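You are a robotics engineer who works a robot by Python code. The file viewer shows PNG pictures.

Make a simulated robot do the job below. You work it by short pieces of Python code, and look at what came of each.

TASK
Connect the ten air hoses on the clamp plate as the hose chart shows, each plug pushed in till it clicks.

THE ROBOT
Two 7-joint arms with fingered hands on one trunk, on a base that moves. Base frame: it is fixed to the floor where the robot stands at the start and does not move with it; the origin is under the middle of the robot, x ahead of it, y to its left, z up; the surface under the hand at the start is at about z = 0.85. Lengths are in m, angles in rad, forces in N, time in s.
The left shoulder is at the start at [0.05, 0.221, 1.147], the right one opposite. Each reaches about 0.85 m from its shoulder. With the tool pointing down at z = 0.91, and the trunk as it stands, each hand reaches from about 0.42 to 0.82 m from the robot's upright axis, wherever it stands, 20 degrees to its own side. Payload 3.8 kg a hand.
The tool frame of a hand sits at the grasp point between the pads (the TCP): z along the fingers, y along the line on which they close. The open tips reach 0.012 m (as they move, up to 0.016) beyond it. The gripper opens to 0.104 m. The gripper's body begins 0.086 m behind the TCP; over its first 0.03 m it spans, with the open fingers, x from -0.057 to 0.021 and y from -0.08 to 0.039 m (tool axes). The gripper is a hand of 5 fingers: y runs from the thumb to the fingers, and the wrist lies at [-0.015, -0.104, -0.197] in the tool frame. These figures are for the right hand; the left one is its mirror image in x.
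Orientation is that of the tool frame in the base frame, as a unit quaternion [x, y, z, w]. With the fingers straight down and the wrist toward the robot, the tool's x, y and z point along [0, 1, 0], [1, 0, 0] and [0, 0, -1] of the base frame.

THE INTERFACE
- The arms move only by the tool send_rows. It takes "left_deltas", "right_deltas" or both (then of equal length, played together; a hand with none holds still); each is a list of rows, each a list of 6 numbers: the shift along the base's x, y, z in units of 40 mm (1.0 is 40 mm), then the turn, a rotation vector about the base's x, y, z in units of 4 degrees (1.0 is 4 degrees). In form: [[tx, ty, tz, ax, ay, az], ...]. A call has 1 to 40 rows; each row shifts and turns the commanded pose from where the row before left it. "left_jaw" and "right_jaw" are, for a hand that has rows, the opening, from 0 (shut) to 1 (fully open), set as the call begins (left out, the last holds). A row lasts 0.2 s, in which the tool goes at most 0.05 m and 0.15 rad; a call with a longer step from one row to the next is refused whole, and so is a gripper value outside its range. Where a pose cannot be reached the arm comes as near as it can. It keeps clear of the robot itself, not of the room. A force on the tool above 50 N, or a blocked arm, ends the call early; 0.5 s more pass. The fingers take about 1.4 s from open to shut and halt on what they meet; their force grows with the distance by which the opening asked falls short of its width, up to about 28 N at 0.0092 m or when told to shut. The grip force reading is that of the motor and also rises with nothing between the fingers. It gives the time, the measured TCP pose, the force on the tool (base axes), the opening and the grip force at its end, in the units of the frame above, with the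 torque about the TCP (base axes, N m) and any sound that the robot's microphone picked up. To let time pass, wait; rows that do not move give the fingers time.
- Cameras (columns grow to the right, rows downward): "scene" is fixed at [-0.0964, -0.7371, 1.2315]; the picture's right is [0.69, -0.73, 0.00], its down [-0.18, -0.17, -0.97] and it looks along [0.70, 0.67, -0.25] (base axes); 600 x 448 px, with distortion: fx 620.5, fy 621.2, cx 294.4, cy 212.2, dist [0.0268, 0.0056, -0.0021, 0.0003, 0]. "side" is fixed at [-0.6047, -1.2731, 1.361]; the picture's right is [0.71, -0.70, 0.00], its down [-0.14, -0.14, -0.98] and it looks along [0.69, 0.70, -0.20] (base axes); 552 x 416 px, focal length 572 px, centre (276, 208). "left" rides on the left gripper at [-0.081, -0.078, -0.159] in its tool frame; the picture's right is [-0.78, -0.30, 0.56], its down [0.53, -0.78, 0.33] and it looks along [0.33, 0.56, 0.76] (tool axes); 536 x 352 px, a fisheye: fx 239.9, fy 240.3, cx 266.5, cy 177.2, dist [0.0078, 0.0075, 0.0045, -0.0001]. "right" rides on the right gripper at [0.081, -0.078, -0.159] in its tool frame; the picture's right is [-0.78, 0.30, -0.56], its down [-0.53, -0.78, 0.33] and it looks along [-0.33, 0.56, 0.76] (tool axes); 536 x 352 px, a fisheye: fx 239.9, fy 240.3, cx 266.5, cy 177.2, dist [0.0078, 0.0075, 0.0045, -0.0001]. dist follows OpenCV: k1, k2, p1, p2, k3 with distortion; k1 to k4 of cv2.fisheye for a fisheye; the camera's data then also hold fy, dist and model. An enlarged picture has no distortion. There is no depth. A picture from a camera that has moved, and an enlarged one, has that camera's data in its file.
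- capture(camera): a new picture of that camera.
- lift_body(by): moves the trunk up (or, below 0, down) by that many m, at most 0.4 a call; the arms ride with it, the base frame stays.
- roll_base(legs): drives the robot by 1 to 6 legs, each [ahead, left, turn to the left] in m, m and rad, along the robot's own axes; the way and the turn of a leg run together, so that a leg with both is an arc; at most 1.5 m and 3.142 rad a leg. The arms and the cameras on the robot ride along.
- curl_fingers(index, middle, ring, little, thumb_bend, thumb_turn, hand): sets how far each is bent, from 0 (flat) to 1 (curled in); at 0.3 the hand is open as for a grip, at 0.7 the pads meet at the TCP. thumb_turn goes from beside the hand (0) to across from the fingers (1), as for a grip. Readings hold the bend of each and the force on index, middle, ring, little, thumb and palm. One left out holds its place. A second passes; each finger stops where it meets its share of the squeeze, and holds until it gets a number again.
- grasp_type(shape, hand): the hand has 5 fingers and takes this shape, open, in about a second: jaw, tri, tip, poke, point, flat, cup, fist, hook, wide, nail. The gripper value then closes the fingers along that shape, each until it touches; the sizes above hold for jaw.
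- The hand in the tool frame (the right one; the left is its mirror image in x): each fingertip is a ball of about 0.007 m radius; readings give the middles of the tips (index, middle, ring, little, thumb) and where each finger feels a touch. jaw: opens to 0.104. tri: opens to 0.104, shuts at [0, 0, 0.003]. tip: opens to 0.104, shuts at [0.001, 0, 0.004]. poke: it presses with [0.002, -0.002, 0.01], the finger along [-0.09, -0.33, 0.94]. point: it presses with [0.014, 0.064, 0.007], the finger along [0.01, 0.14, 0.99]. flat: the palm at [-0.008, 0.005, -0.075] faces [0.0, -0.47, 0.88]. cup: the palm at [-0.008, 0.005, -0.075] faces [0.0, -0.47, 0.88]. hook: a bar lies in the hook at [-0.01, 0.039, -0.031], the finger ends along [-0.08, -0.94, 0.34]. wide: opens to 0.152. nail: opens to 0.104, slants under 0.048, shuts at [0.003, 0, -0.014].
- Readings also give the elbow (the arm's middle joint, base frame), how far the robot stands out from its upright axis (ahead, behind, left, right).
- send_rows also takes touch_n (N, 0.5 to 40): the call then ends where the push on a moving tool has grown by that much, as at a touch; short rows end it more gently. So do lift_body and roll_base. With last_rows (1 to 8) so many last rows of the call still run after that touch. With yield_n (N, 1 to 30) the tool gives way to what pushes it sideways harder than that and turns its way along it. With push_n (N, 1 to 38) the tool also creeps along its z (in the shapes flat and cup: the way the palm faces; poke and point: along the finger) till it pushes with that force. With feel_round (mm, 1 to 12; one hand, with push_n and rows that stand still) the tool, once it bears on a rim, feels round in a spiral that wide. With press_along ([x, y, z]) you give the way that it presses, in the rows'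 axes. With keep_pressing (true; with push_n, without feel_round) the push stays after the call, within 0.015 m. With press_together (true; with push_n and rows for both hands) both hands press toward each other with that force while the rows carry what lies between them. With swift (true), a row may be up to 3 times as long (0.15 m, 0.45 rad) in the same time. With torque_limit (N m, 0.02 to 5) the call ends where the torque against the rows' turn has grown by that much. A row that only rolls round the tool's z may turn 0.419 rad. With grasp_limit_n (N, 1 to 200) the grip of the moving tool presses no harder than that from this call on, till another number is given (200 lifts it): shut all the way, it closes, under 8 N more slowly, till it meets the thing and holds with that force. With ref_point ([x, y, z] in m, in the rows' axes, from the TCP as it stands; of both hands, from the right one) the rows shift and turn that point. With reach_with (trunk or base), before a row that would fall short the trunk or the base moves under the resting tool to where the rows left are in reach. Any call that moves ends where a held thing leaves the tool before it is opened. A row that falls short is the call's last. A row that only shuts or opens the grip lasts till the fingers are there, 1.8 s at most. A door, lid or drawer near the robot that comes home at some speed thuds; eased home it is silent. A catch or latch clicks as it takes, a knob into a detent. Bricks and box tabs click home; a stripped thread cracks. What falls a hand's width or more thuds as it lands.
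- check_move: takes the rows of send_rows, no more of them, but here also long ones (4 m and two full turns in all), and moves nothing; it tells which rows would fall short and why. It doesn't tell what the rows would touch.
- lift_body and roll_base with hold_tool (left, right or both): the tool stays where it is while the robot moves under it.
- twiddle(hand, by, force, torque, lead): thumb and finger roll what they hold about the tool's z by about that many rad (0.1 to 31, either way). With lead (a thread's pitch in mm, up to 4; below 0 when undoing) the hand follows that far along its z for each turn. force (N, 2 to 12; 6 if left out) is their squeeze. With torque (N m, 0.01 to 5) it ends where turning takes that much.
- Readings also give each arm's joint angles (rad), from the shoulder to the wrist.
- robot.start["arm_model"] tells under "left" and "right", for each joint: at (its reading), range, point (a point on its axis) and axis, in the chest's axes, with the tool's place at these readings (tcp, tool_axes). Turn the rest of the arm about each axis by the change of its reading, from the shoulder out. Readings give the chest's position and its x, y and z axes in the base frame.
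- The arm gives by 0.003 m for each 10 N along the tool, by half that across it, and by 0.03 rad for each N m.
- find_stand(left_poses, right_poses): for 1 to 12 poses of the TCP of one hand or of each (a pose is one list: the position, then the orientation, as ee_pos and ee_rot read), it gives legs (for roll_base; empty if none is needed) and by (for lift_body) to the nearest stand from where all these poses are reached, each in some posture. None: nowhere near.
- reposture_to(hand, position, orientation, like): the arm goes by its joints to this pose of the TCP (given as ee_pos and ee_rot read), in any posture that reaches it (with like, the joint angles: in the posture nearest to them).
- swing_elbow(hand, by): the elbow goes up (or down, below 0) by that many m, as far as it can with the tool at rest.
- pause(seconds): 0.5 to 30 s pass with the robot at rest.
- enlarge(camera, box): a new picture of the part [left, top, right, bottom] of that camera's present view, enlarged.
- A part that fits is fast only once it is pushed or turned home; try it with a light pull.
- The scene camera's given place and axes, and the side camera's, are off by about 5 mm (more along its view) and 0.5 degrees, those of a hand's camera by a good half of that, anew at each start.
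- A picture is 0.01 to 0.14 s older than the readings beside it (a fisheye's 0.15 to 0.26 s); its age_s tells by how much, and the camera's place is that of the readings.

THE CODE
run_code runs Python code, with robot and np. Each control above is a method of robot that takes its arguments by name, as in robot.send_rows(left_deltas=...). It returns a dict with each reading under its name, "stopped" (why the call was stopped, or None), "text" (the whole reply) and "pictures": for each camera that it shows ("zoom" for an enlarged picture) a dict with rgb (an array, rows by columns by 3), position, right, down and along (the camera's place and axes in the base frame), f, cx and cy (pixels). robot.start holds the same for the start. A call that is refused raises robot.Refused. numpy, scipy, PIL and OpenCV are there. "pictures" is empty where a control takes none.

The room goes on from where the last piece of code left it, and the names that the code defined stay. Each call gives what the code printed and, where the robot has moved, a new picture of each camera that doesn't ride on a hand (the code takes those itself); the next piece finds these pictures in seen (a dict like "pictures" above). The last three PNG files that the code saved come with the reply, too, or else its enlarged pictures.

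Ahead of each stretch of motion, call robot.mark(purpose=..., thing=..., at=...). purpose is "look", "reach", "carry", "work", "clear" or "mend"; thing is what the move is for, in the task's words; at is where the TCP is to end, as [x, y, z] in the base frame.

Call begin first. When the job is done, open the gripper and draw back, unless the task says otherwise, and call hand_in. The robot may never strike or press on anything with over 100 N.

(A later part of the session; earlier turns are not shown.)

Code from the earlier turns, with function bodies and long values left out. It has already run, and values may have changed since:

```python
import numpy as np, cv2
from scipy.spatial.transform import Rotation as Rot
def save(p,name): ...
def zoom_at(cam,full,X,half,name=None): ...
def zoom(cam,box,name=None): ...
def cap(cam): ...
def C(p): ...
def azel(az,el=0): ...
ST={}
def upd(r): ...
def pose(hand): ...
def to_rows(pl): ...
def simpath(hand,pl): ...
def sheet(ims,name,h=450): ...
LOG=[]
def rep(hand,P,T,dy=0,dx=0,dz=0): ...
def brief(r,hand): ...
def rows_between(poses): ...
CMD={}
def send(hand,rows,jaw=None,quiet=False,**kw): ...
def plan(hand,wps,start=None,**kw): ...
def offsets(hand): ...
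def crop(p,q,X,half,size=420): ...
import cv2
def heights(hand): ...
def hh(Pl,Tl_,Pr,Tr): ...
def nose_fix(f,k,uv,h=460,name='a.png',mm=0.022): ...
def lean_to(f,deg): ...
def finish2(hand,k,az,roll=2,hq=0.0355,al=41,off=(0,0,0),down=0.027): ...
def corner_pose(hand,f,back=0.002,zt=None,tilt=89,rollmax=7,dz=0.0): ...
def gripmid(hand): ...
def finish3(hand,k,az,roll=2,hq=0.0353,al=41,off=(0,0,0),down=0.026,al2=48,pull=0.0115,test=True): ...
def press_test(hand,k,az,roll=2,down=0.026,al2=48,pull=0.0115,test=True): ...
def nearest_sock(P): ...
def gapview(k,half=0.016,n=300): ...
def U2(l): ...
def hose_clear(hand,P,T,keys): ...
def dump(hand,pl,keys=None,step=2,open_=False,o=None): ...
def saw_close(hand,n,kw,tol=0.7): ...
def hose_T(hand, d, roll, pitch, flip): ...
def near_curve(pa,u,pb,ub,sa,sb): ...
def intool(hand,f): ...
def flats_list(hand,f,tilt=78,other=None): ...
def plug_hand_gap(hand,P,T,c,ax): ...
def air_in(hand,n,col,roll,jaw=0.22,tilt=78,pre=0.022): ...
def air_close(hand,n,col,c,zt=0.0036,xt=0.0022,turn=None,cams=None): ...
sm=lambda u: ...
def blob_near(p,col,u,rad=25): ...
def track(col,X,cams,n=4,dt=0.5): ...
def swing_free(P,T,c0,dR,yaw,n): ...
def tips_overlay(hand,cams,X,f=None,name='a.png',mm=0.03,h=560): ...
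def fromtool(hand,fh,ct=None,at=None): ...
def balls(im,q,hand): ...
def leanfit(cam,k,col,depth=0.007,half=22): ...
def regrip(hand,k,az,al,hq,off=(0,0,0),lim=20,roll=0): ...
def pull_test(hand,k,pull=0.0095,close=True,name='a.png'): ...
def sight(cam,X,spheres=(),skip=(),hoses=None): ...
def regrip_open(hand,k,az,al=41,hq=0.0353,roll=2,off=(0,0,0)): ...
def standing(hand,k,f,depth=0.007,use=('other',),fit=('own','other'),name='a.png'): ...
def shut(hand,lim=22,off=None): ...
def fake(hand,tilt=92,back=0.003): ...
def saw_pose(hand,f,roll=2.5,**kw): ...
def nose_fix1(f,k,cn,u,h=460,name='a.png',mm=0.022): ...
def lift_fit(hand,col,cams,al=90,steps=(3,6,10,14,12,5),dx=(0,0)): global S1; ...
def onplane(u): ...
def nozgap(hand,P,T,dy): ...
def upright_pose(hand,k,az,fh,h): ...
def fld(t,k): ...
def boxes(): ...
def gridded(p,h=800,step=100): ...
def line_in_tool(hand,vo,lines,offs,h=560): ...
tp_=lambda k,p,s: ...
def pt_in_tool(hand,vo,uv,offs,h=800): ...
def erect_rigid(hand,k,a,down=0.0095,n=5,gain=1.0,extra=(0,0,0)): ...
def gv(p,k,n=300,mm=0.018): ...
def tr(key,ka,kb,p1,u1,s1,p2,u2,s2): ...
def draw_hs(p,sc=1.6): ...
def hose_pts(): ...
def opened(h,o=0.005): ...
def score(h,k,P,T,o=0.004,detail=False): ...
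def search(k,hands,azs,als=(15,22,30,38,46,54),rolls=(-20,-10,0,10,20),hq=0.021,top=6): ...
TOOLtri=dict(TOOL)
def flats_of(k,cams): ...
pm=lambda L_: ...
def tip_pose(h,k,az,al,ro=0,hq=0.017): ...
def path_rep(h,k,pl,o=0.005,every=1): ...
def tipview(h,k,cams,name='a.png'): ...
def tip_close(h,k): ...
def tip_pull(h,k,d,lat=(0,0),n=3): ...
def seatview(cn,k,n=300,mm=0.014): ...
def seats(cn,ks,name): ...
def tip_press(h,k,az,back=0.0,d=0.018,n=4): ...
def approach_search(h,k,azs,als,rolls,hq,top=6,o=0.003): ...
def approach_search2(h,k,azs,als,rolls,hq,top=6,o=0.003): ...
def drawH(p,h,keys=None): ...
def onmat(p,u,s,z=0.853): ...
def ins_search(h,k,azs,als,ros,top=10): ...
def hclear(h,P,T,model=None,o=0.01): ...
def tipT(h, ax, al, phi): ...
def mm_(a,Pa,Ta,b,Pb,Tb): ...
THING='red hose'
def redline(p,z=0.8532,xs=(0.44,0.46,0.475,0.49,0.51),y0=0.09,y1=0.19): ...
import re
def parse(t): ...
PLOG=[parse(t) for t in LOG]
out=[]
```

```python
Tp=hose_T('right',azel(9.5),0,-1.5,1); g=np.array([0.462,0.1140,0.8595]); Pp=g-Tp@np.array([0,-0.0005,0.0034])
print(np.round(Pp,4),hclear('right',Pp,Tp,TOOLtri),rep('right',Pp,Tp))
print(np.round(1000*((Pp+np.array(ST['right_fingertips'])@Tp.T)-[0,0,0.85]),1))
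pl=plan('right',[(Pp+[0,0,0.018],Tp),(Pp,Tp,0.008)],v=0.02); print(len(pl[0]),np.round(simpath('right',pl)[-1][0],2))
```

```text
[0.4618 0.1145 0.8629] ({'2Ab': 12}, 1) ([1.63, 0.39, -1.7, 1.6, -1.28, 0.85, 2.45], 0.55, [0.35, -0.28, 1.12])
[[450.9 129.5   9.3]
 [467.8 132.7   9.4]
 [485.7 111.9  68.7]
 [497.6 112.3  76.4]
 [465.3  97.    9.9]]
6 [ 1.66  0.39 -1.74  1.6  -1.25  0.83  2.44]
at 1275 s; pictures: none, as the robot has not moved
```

```python
robot.mark(purpose='reach',thing=THING,at=list(map(float,Pp)))
r=send('right',to_rows(pl)); heights('right')
cap('side'); cap('right'); S1=cap('scene')
vo=tips_overlay('right',('right','left','scene'),np.array([0.462,0.114,0.857]))
```

```text
t=1276.5 ee_pos=[0.462, 0.1155, 0.8653] wrist_force=[-0.1, -1.2, 0.1] finger forces=[0.0, 0.0, 0.1, 0.0, 0.1, 0.0] tips [[8.4, 16.6, 3.4], [-8.8, 17.0, 3.7], [-0.5, -17.8, 3.0]] ['stops so far: 1, the hardest at 55 N']
heights [11.6 11.8 71.1 12.4] touch [13.4, 6.1, None, None, 11.2] ring None [0.0, 0.0, 0.1, 0.0, 0.1, 0.0]
at 1277 s; pictures: scene, side, a.png
```

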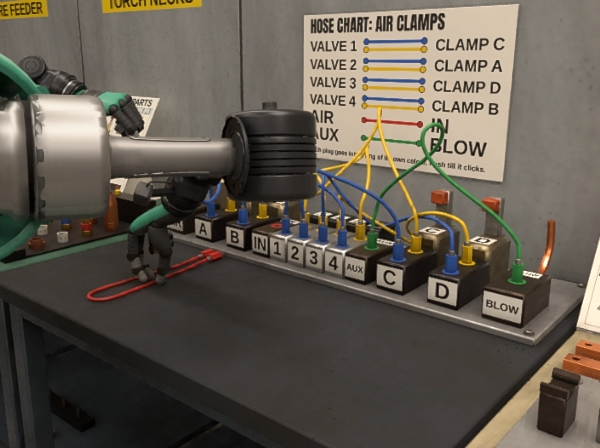

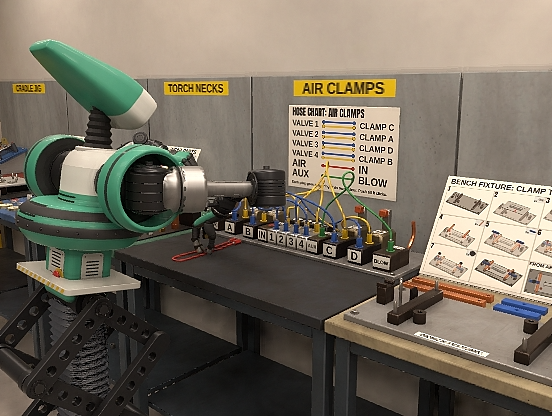

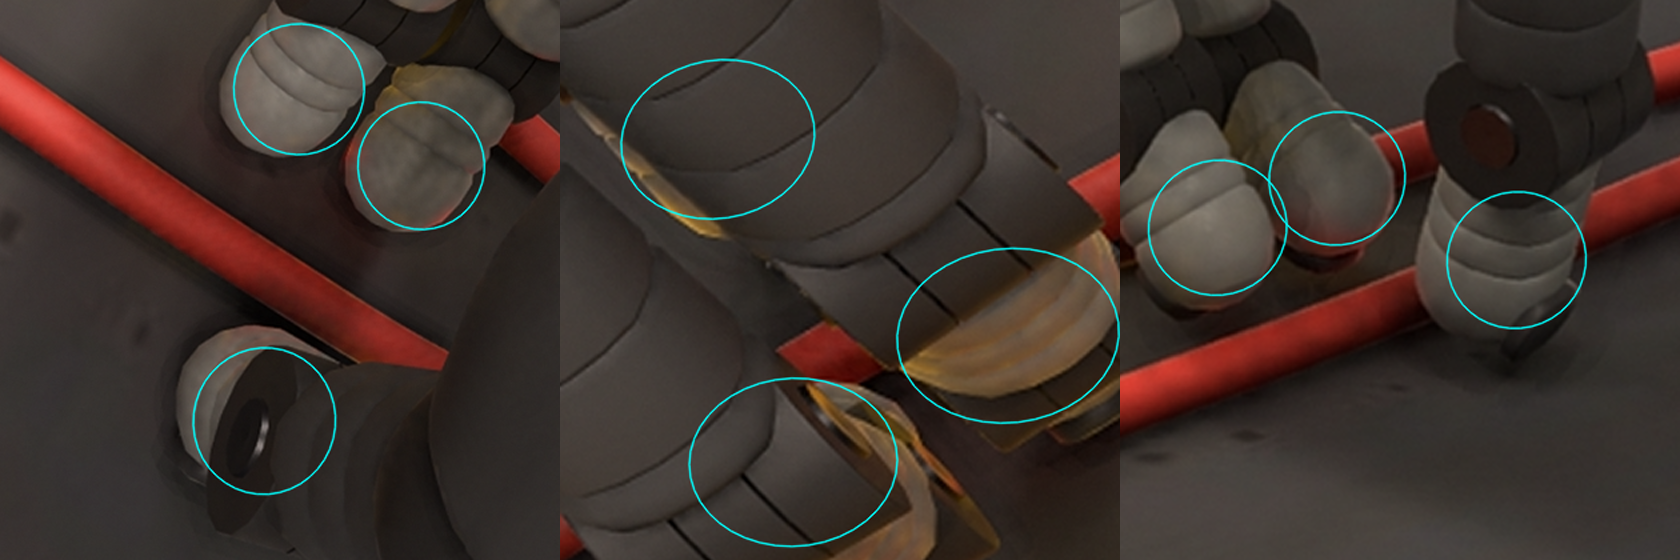

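```python
r=send('right',[[0,-0.0008/0.04,-0.002/0.04,0,0,0]]+[[0]*6]*2,push_n=3); heights('right')
r=send('right',[[0]*6]*3,jaw=0.0,grasp_limit_n=16,push_n=3); heights('right'); print(offsets('right') if r.get('right_touch') else None,ST['right_finger_gap'])
cap('side'); cap('right'); S1=cap('scene')
vo=tips_overlay('right',('right','scene'),np.array([0.462,0.114,0.857]))
```

```text
t=1277.7 ee_pos=[0.4608, 0.1149, 0.8624] wrist_force=[1.6, 0.8, 3.9] finger forces=[1.9, 0.0, 0.0, 0.0, 2.6, 0.1] tips [[9.5, 16.4, 4.0], [-8.8, 17.0, 3.7], [-0.5, -17.8, 3.0]] ['stops so far: 1, the hardest at 55 N']
heights [ 8.1  8.9 68.2  9.5] touch [-0.3, None, None, None, -0.6] ring None [1.9, 0.0, 0.0, 0.0, 2.6, 0.1]
t=1278.8 ee_pos=[0.4614, 0.1165, 0.8627] wrist_force=[0.5, 0.5, 6.0] finger forces=[0.1, 0.1, 0.1, 0.1, 1.1, 0.0] tips [[10.2, 3.6, 4.6], [-7.6, 3.6, 4.9], [-0.3, -10.3, 3.2]] ['stops so far: 1, the hardest at 55 N']
heights [ 7.8  8.  68.6  9.6] touch [None, None, None, None, 0.6] ring None [0.1, 0.1, 0.1, 0.1, 1.1, 0.0]
[None, None, 8.9] 0.0
at 1279 s; pictures: scene, side, a.png
```

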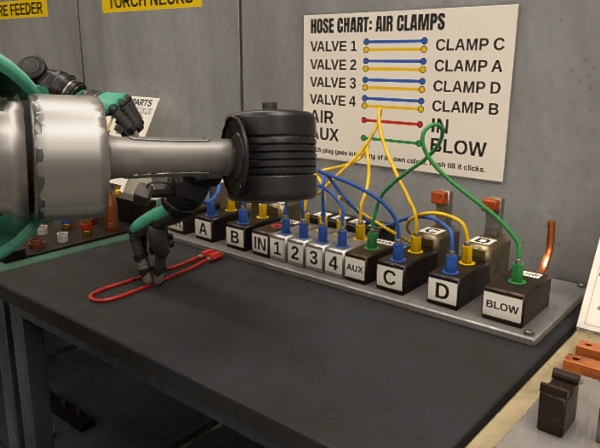

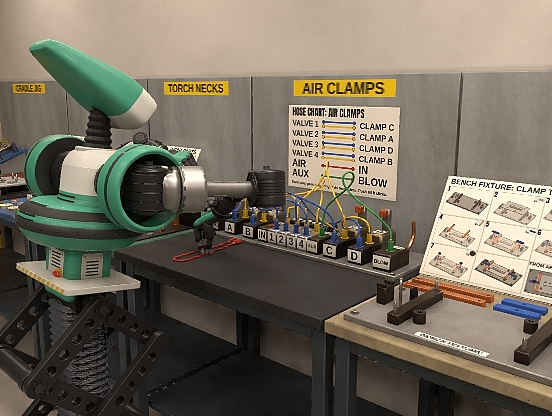

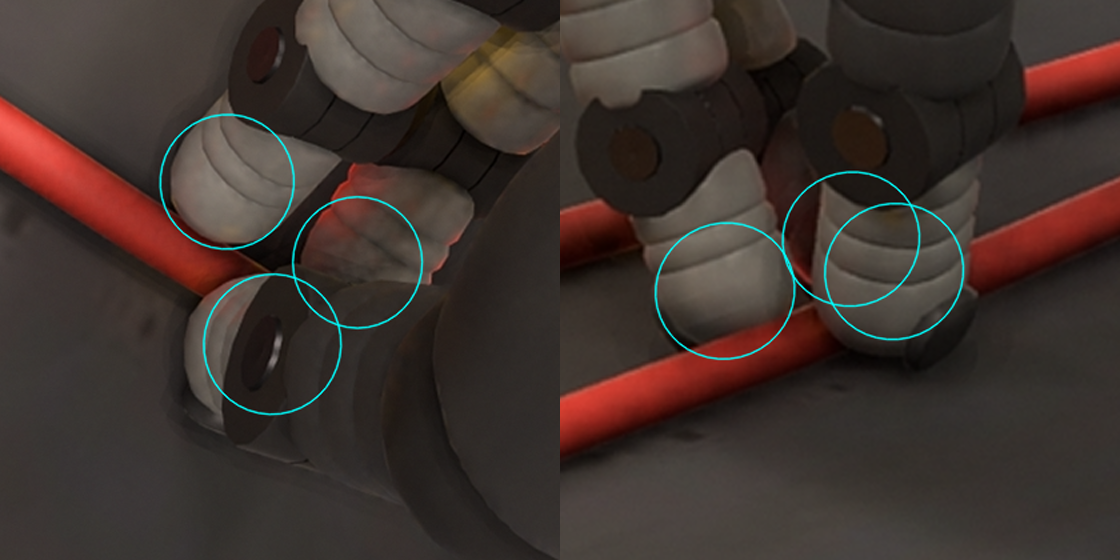

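```python
print(LOG[-1][LOG[-1].find('right_ee_pos'):][:900])
cap('side'); cap('right'); cap('left')
X=np.array([0.462,0.114,0.857]); ims=[]
for cn,hf in(('right',30),('scene',37),('left',26),('side',34)):
    fu=C(cap(cn)); p=zoom_at(cn,fu,X,hf); q=C(p); im,M=crop(p,q,X,q['f']*0.03/np.linalg.norm(X-q['position'])); ims.append(np.clip(255*(cv2.resize(im,(700,700),interpolation=cv2.INTER_CUBIC)/255.)**0.65,0,255).astype(np.uint8))
save(np.hstack(ims[:2]),'a.png'); save(np.hstack(ims[2:]),'b.png')
```

```text
right_ee_pos: [0.4614, 0.1165, 0.8627]
right_ee_rot: [-0.084, 0.996, -0.001, 0.014]
right_wrist_force: [0.5, 0.5, 6.0]
right_mean force: [0.12, -0.77, 4.71]
right_ft_torque: [-0.03, 0.01, 0.0]
right_finger_gap: 0.0
right_grip_force: 3.0
right_shape: tri
right_bend: [0.69, 0.7, 0.95, 0.96, 0.7, 1.0]
right_finger forces: [0.1, 0.1, 0.1, 0.1, 1.1, 0.0]
right_fingertips: [[0.0102, 0.0036, 0.0046], [-0.0076, 0.0036, 0.0049], [-0.0246, -0.0065, -0.0552], [-0.0366, -0.0081, -0.0626], [-0.0003, -0.0103, 0.0032]]
right_touch: [-, -, -, -, [0.0026, -0.0151, 0.0121]]
right_joint angles: [1.656, 0.391, -1.735, 1.606, -1.255, 0.836, 2.447]
right_elbow: [0.3529, -0.2783, 1.1207]
right joints allow a turn about the tool's z of: [0.349, -2.094]
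trunk travel left (down, up): [-0.223, 0.234]
robot x, y, heading: [0.0202, 0.026, 0.001]
stands out: [0.549, 0.341, 0.555, 0.372]
chest position: [0.0312, 0.025
at 1279 s; pictures: a.png, b.png
```

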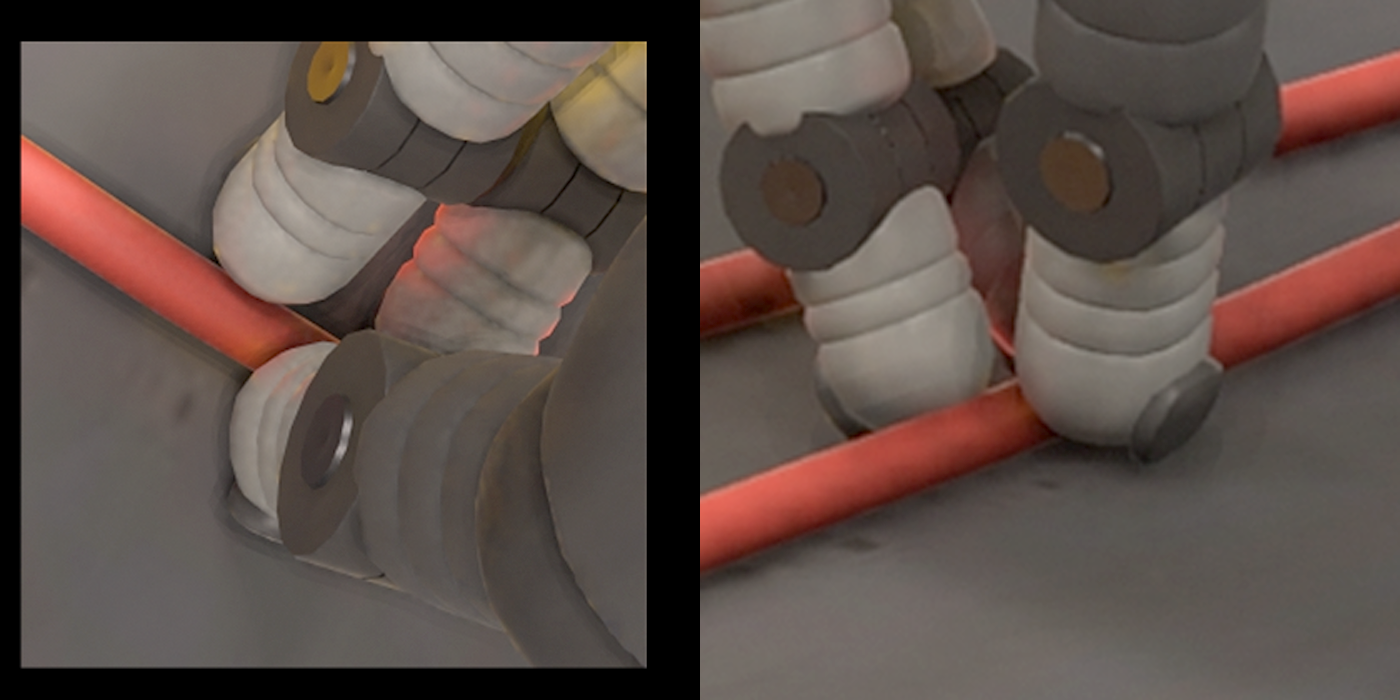

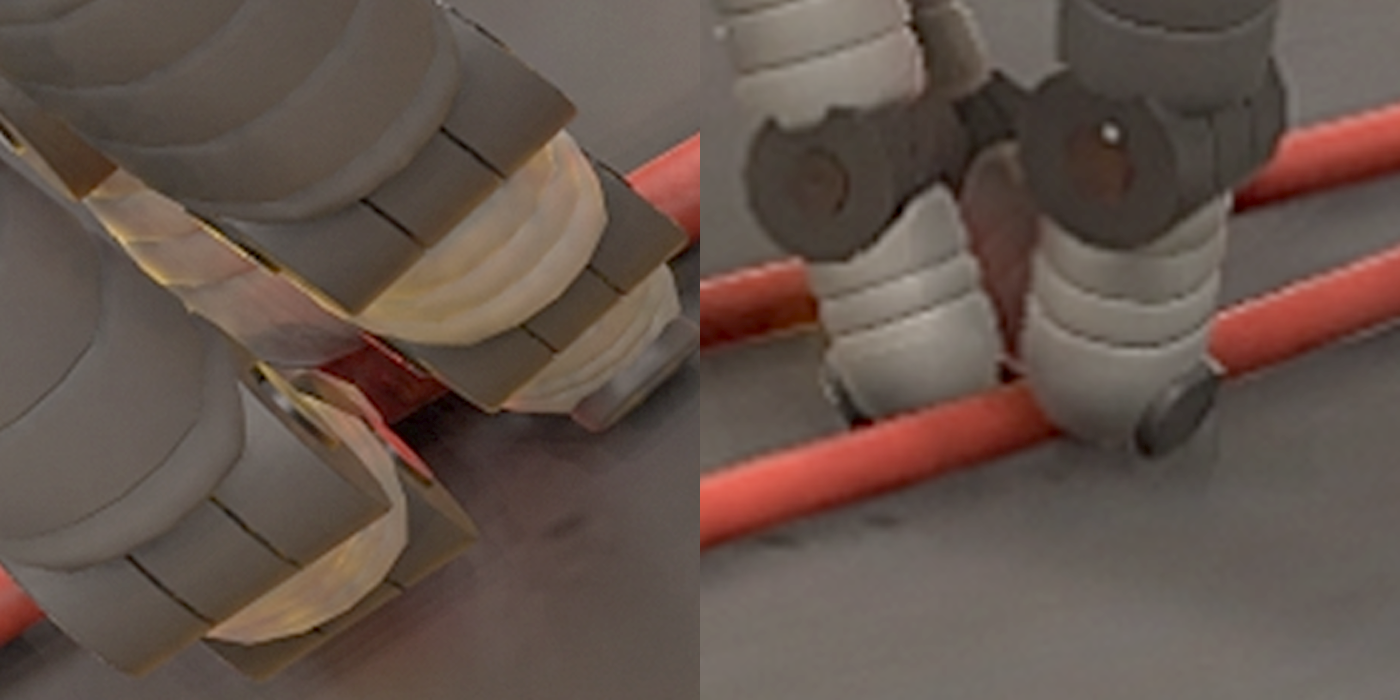

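```python
P,T=pose('right'); Tn=hose_T('right',azel(9.5),0,0,1)
robot.mark(purpose='mend',thing=THING,at=list(map(float,P+[0,0,0.014])))
Pc,Tc=CMD['right']
r=send('right',rows_between([(Pc,Tc),(P+[0,0,0.002],T),(P+[0,-0.001,0.008],Tn),(P+[0,-0.002,0.014],Tn)]),jaw=0.1,grasp_limit_n=200)
r=upd(robot.grasp_type(shape='nail',hand='right')); LOG.append(r['text']); brief(r,'right')
P,T=pose('right')
r=send('right',rows_between([(P,T),(P+[0,0,-0.002],T),(P+[0,0,-0.004],T),(P+[0,0,-0.006],T),(P+[0,0,-0.008],T)]),jaw=0.17); heights('right'); print(ST['right_finger_gap'],ST['right_fingertips'])
cap('side'); cap('right'); S1=cap('scene')
vo=tips_overlay('right',('right','scene'),np.array([0.462,0.114,0.862]))
```

```text
t=1280.1 ee_pos=[0.4608, 0.1143, 0.8753] wrist_force=[-0.4, 0.7, 0.2] finger forces=[0.0, 0.0, 0.0, 0.0, 0.0, 0.1] tips [[8.5, 11.6, 4.1], [-8.0, 13.5, 4.6], [-0.1, -13.0, 3.2]] ['stops so far: 1, the hardest at 55 N']
t=1281.0 ee_pos=[0.4608, 0.1145, 0.8751] wrist_force=[-1.1, -1.1, -0.6] finger forces=[0.0, 0.0, 0.0, 0.0, 0.1, 0.1] tips [[3.0, 58.3, 3.9], [-9.3, -5.2, -45.2], [0.2, -58.4, 1.7]] ['stops so far: 1, the hardest at 55 N']
t=1282.3 ee_pos=[0.4599, 0.1142, 0.8655] wrist_force=[0.3, 0.7, 0.3] finger forces=[0.0, 0.0, 0.0, 0.0, 0.0, 0.1] tips [[2.3, 19.5, -13.0], [-9.6, -3.8, -47.9], [0.4, -27.4, -15.4]] ['stops so far: 1, the hardest at 55 N']
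heights [28.5 63.4 70.7 30.8] touch [None, None, None, None, 3.4] ring None [0.0, 0.0, 0.0, 0.0, 0.0, 0.1]
0.0338 [[0.0023, 0.0195, -0.013], [-0.0096, -0.0038, -0.0479], [-0.0246, -0.0065, -0.0552], [-0.0366, -0.0081, -0.0626], [0.0004, -0.0274, -0.0154]]
at 1283 s; pictures: scene, side, a.png
```

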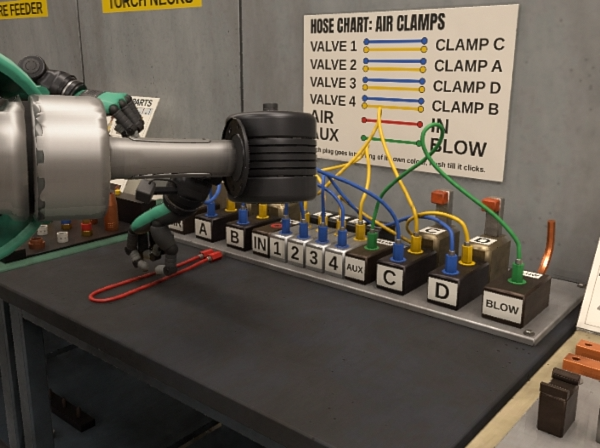

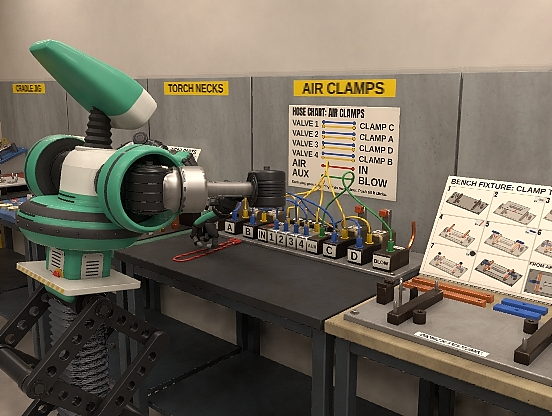

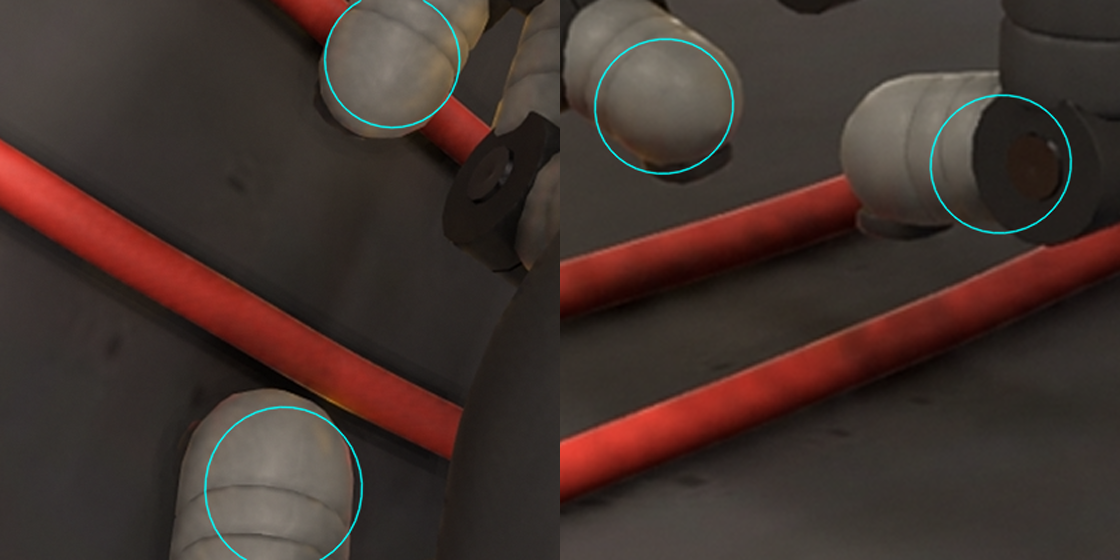

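```python
P,T=pose('right'); Pn=np.array([0.4625,0.1155,0.8505])
robot.mark(purpose='reach',thing=THING,at=list(map(float,Pn)))
r=send('right',to_rows(plan('right',[(Pn,Tn)],v=0.006))); heights('right'); print(ST['right_finger_gap'],ST['right_fingertips'])
P,T=pose('right'); print(np.round(P+np.array(ST['right_fingertips'])[[0,4]]@T.T,4))
cap('side'); cap('right'); S1=cap('scene')
vo=tips_overlay('right',('right','scene'),np.array([0.462,0.114,0.858]))
```

```text
t=1284.2 ee_pos=[0.4645, 0.1158, 0.8519] wrist_force=[-0.9, 0.1, 0.3] finger forces=[0.0, 0.0, 0.1, 0.1, 0.0, 0.1] tips [[3.4, 16.2, -13.1], [-9.6, -3.8, -47.9], [1.9, -17.0, -14.7]] ['stops so far: 1, the hardest at 55 N']
heights [15.  49.8 57.1 16.6] touch [None, None, None, None, -10.2] ring None [0.0, 0.0, 0.1, 0.1, 0.0, 0.1]
0.017 [[0.0034, 0.0162, -0.0131], [-0.0096, -0.0038, -0.0479], [-0.0246, -0.0065, -0.0552], [-0.0366, -0.0081, -0.0626], [0.0019, -0.017, -0.0147]]
[[0.4584 0.1312 0.865 ]
 [0.4654 0.0987 0.8666]]
at 1284 s; pictures: scene, side, a.png
```

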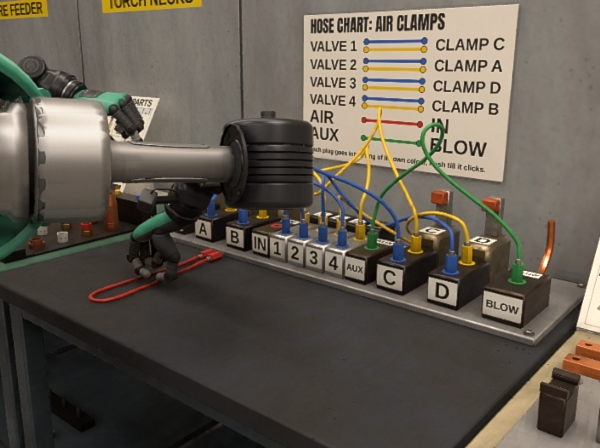

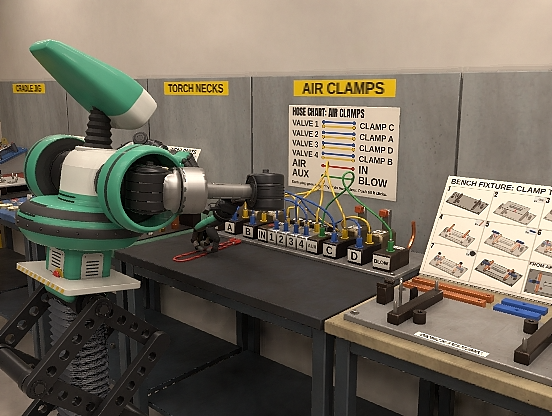

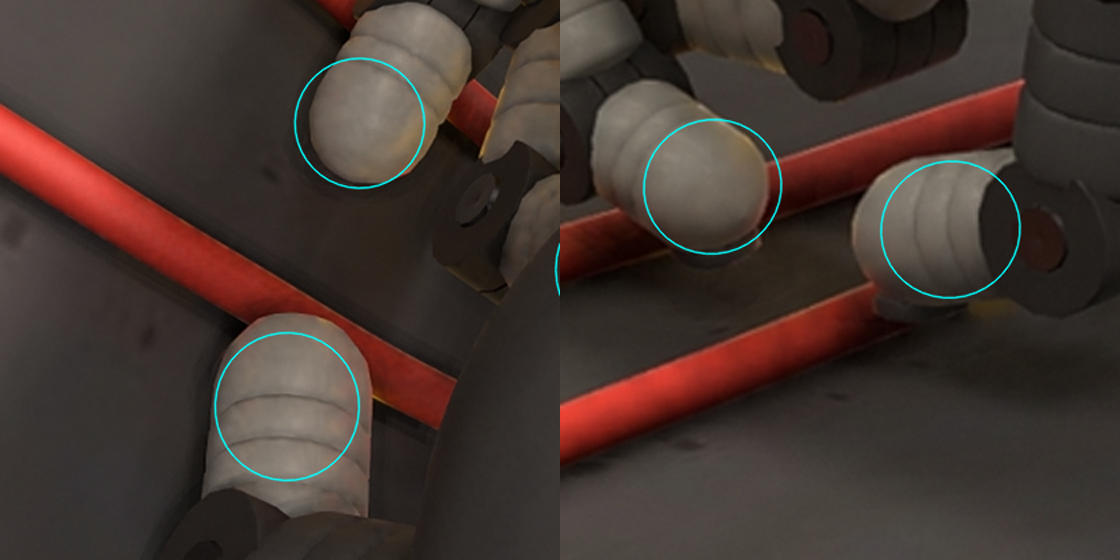

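```python
p=zoom_at('right',C(cap('right')),np.array([0.45,0.112,0.853]),40); print(redline(p,z=0.8535,xs=(0.435,0.445,0.455),y0=0.095,y1=0.13))
r=send('right',[[0,-0.001/0.04,-0.003/0.04,0,0,0],[0,-0.001/0.04,-0.002/0.04,0,0,0]]+[[0]*6]*3,push_n=3); heights('right')
if ST['right_wrist_force'][2]<1.5 and max(ST['right_finger forces'])<0.6:
    r=send('right',[[0]*6]*3,push_n=3); heights('right')
r=send('right',[[0]*6]*3,jaw=0.0,grasp_limit_n=6,push_n=3); heights('right'); print(r.get('right_touch'),ST['right_finger_gap'],ST['right_grip_force'])
cap('side'); cap('right'); S1=cap('scene')
vo=tips_overlay('right',('right','scene'),np.array([0.462,0.114,0.858]))
```

```text
[(0.435, [(0.109, 0.0064)]), (0.445, [(0.1104, 0.0064)]), (0.455, [(0.1121, 0.0062)])]
t=1285.5 ee_pos=[0.4639, 0.1152, 0.843] wrist_force=[0.2, 0.5, 3.3] finger forces=[1.7, 0.0, 0.0, 0.0, 0.4, 0.0] tips [[2.8, 16.4, -13.9], [-9.6, -3.8, -47.9], [1.9, -17.0, -14.7]] ['stops so far: 1, the hardest at 55 N']
heights [ 7.  40.9 48.2  7.6] touch [0.4, None, None, None, -1.1] ring None [1.7, 0.0, 0.0, 0.0, 0.4, 0.0]
t=1286.7 ee_pos=[0.4631, 0.1139, 0.8434] wrist_force=[0.4, 1.7, 4.6] finger forces=[4.6, 0.0, 0.1, 0.0, 0.4, 0.1] tips [[4.3, 5.9, -12.6], [-9.6, -3.8, -47.9], [3.2, -9.9, -13.6]] ['stops so far: 1, the hardest at 55 N']
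heights [ 6.  41.3 48.6  6.9] touch [-0.5, None, None, None, -1.1] ring None [4.6, 0.0, 0.1, 0.0, 0.4, 0.1]
[[0.0072, 0.0065, -0.0061], None, None, None, [-0.0008, -0.0048, -0.0055]] 0.0 1.6
at 1287 s; pictures: scene, side, a.png
```

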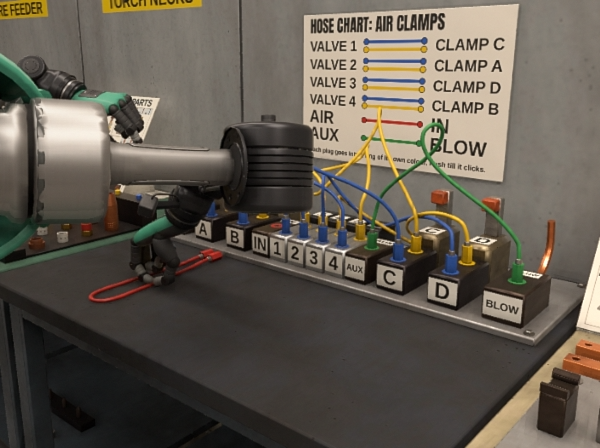

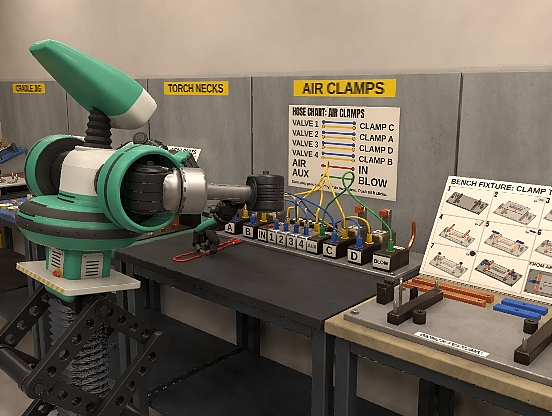

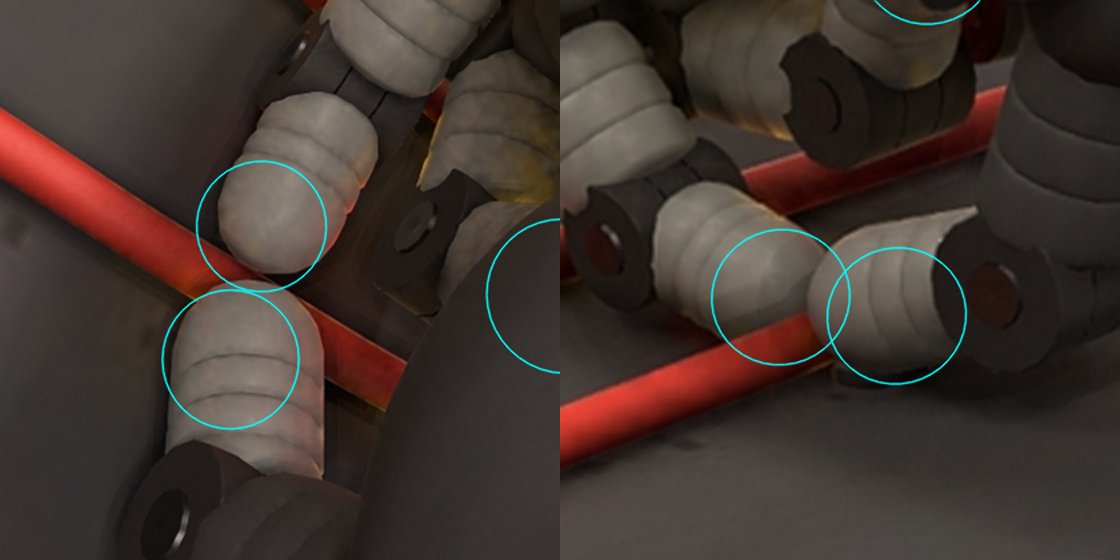

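```python
P,T=pose('right'); robot.mark(purpose='carry',thing=THING,at=list(map(float,P+[0,0,0.012])))
r=send('right',[[0,0,0.004/0.04,0,0,0],[0,0,0.005/0.04,0,0,0],[0,0,0.006/0.04,0,0,0]],jaw=0.0,grasp_limit_n=6); heights('right'); print(r.get('right_touch'),ST['right_finger_gap'],ST['right_grip_force'],r['stopped'])
cap('side'); cap('right'); S1=cap('scene')
vo=tips_overlay('right',('right','scene'),np.array([0.462,0.114,0.864]))
```

```text
t=1287.8 ee_pos=[0.4644, 0.1151, 0.8568] wrist_force=[-0.3, -0.2, -0.8] finger forces=[0.0, 0.1, 0.0, 0.0, 0.0, 0.0] tips [[4.0, 4.0, -13.5], [-8.7, -4.1, -55.9], [3.2, -9.9, -13.6]] ['stops so far: 1, the hardest at 55 N']
heights [20.3 62.7 69.4 20.4] touch [12.9, None, None, None, 12.3] ring None [0.0, 0.1, 0.0, 0.0, 0.0, 0.0]
None 0.0 5.7 None
at 1288 s; pictures: scene, side, a.png
```

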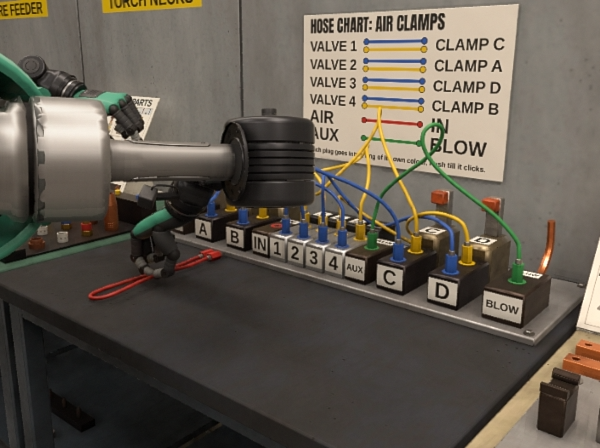

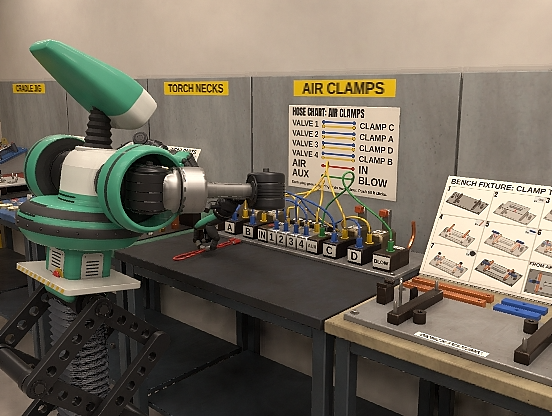

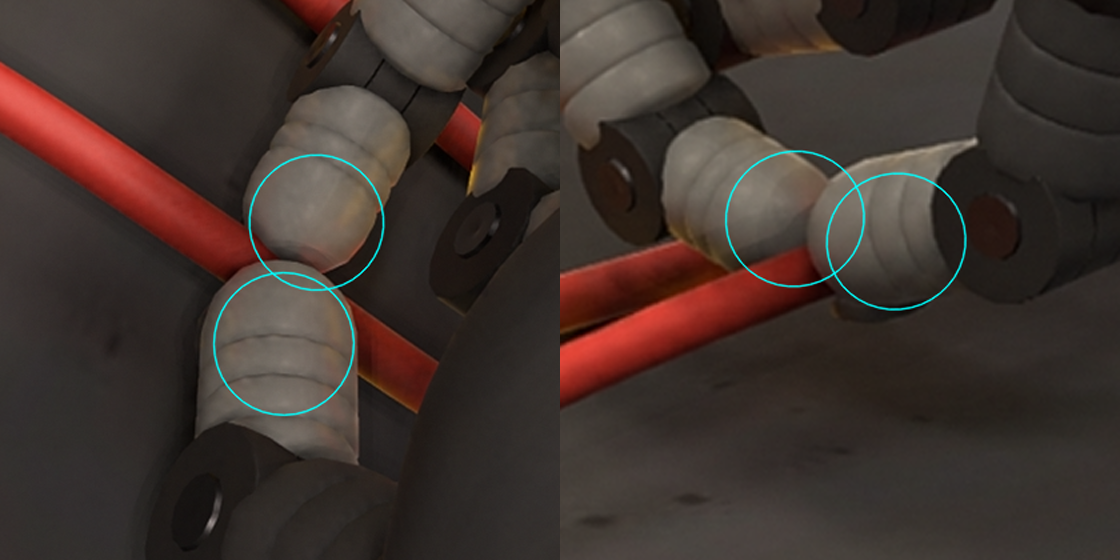

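```python
QN=np.array([0.0036,-0.003,-0.010])
def npose(g,az,el,ro): T_=hose_T('right',azel(az,el),ro,0,1); return np.array(g)-T_@QN,T_
w1=npose([0.452,0.115,0.895],9.5,0,8); w2=npose([0.432,0.128,0.945],7,0,28)
pl=plan('right',[w1,w2],v=0.018,w=0.1); print(len(pl[0]),np.round(simpath('right',pl)[-1][0],2),[hclear('right',p_,t_,TOOLtri)[0] for p_,t_ in pl[0][::2]],hh(*pose('left'),*w2))
robot.mark(purpose='carry',thing=THING,at=list(map(float,w2[0])))
r=send('right',to_rows(pl)); print(r['stopped'],ST['right_grip_force'])
cap('side'); cap('right'); cap('left'); pL=Lp=cap('left'); pR=Rp=cap('right'); S1=cap('scene')
sheet([gridded(pR,600),gridded(pL,600)],'a.png',600); zoom('scene',[70,190,270,339],'b.png')
```

```text
8 [ 1.42  0.61 -1.47  1.79 -0.99  0.66  2.2 ] [{'2Ab': 8}, {'2Ab': 13}, {'2Ab': 23}, {'2Ab': 33, '1Cb': 38}] 0.11067181089869862
t=1289.8 ee_pos=[0.4341, 0.1338, 0.9371] wrist_force=[0.5, -0.5, -0.3] finger forces=[0.1, 0.0, 0.0, 0.0, 0.0, 0.0] tips [[4.0, 4.0, -13.5], [-9.4, -1.8, -58.6], [3.2, -9.9, -13.6]] ['stops so far: 1, the hardest at 55 N']
None 6.1
at 1290 s; pictures: scene, side, a.png, b.png
```

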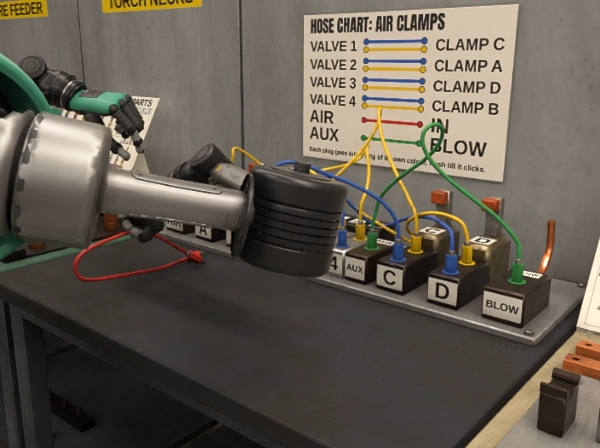

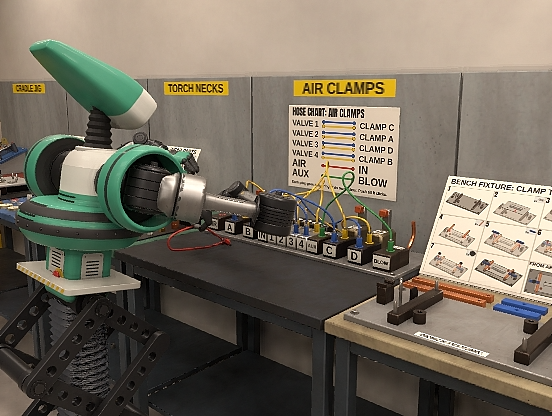

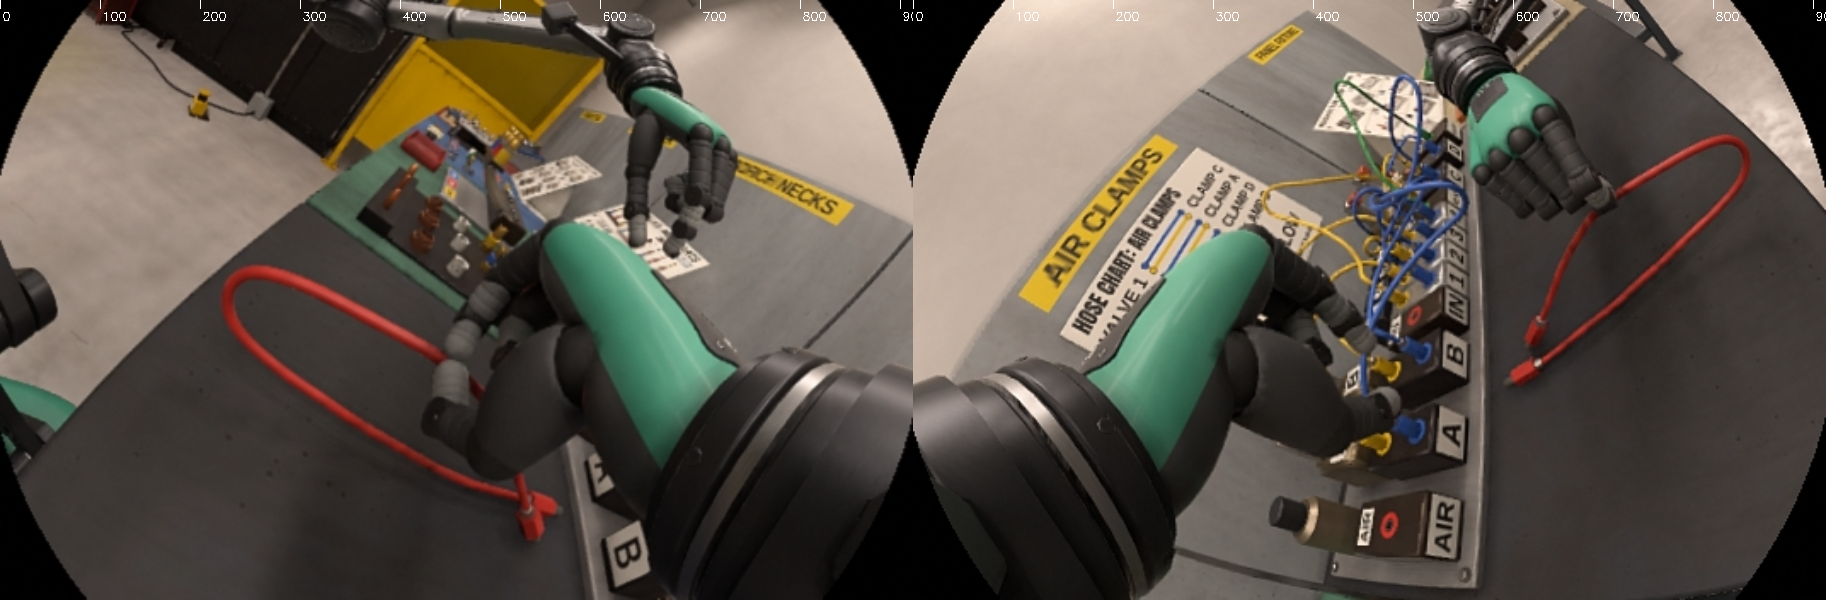

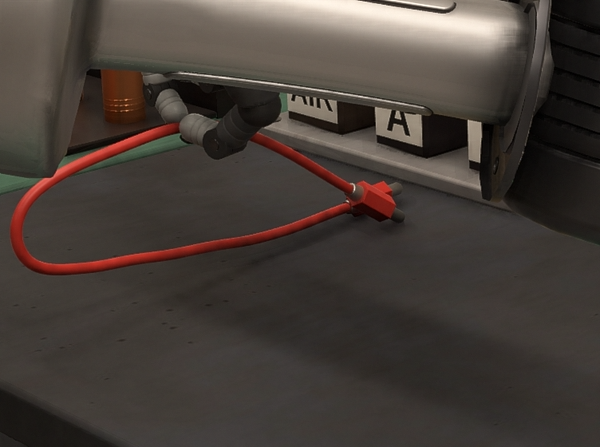

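```python
w1=npose([0.428,0.135,0.985],5,0,38); w2=npose([0.425,0.16,1.01],3,0,48)
pl=plan('right',[w1,w2],v=0.018,w=0.1); print(len(pl[0]),np.round(simpath('right',pl)[-1][0],2),[hclear('right',p_,t_,TOOLtri)[0] for p_,t_ in pl[0][::2]],hh(*pose('left'),*w2))
robot.mark(purpose='carry',thing=THING,at=list(map(float,w2[0])))
r=send('right',to_rows(pl)); print(r['stopped'],ST['right_grip_force'])
cap('side'); cap('right'); cap('left'); pL=Lp=cap('left'); pR=Rp=cap('right'); S1=cap('scene')
sheet([gridded(pR,600),gridded(pL,600)],'a.png',600); pS=zoom('scene',[40,160,260,324]); save(gridded(pS,900),'b.png')
```

```text
7 [ 1.21  0.6  -1.25  1.86 -0.83  0.5   2.02] [{'2Ab': 37, '1Cb': 38}, {}, {}, {}] 0.08553670701049815
t=1292.0 ee_pos=[0.4273, 0.1704, 1.0037] wrist_force=[-0.7, 0.0, -0.2] finger forces=[0.1, 0.0, 0.1, 0.0, 0.0, 0.0] tips [[4.0, 4.0, -13.5], [-9.4, -1.8, -58.6], [3.2, -9.9, -13.6]] ['stops so far: 1, the hardest at 55 N']
None 6.2
at 1293 s; pictures: scene, side, a.png, b.png
```

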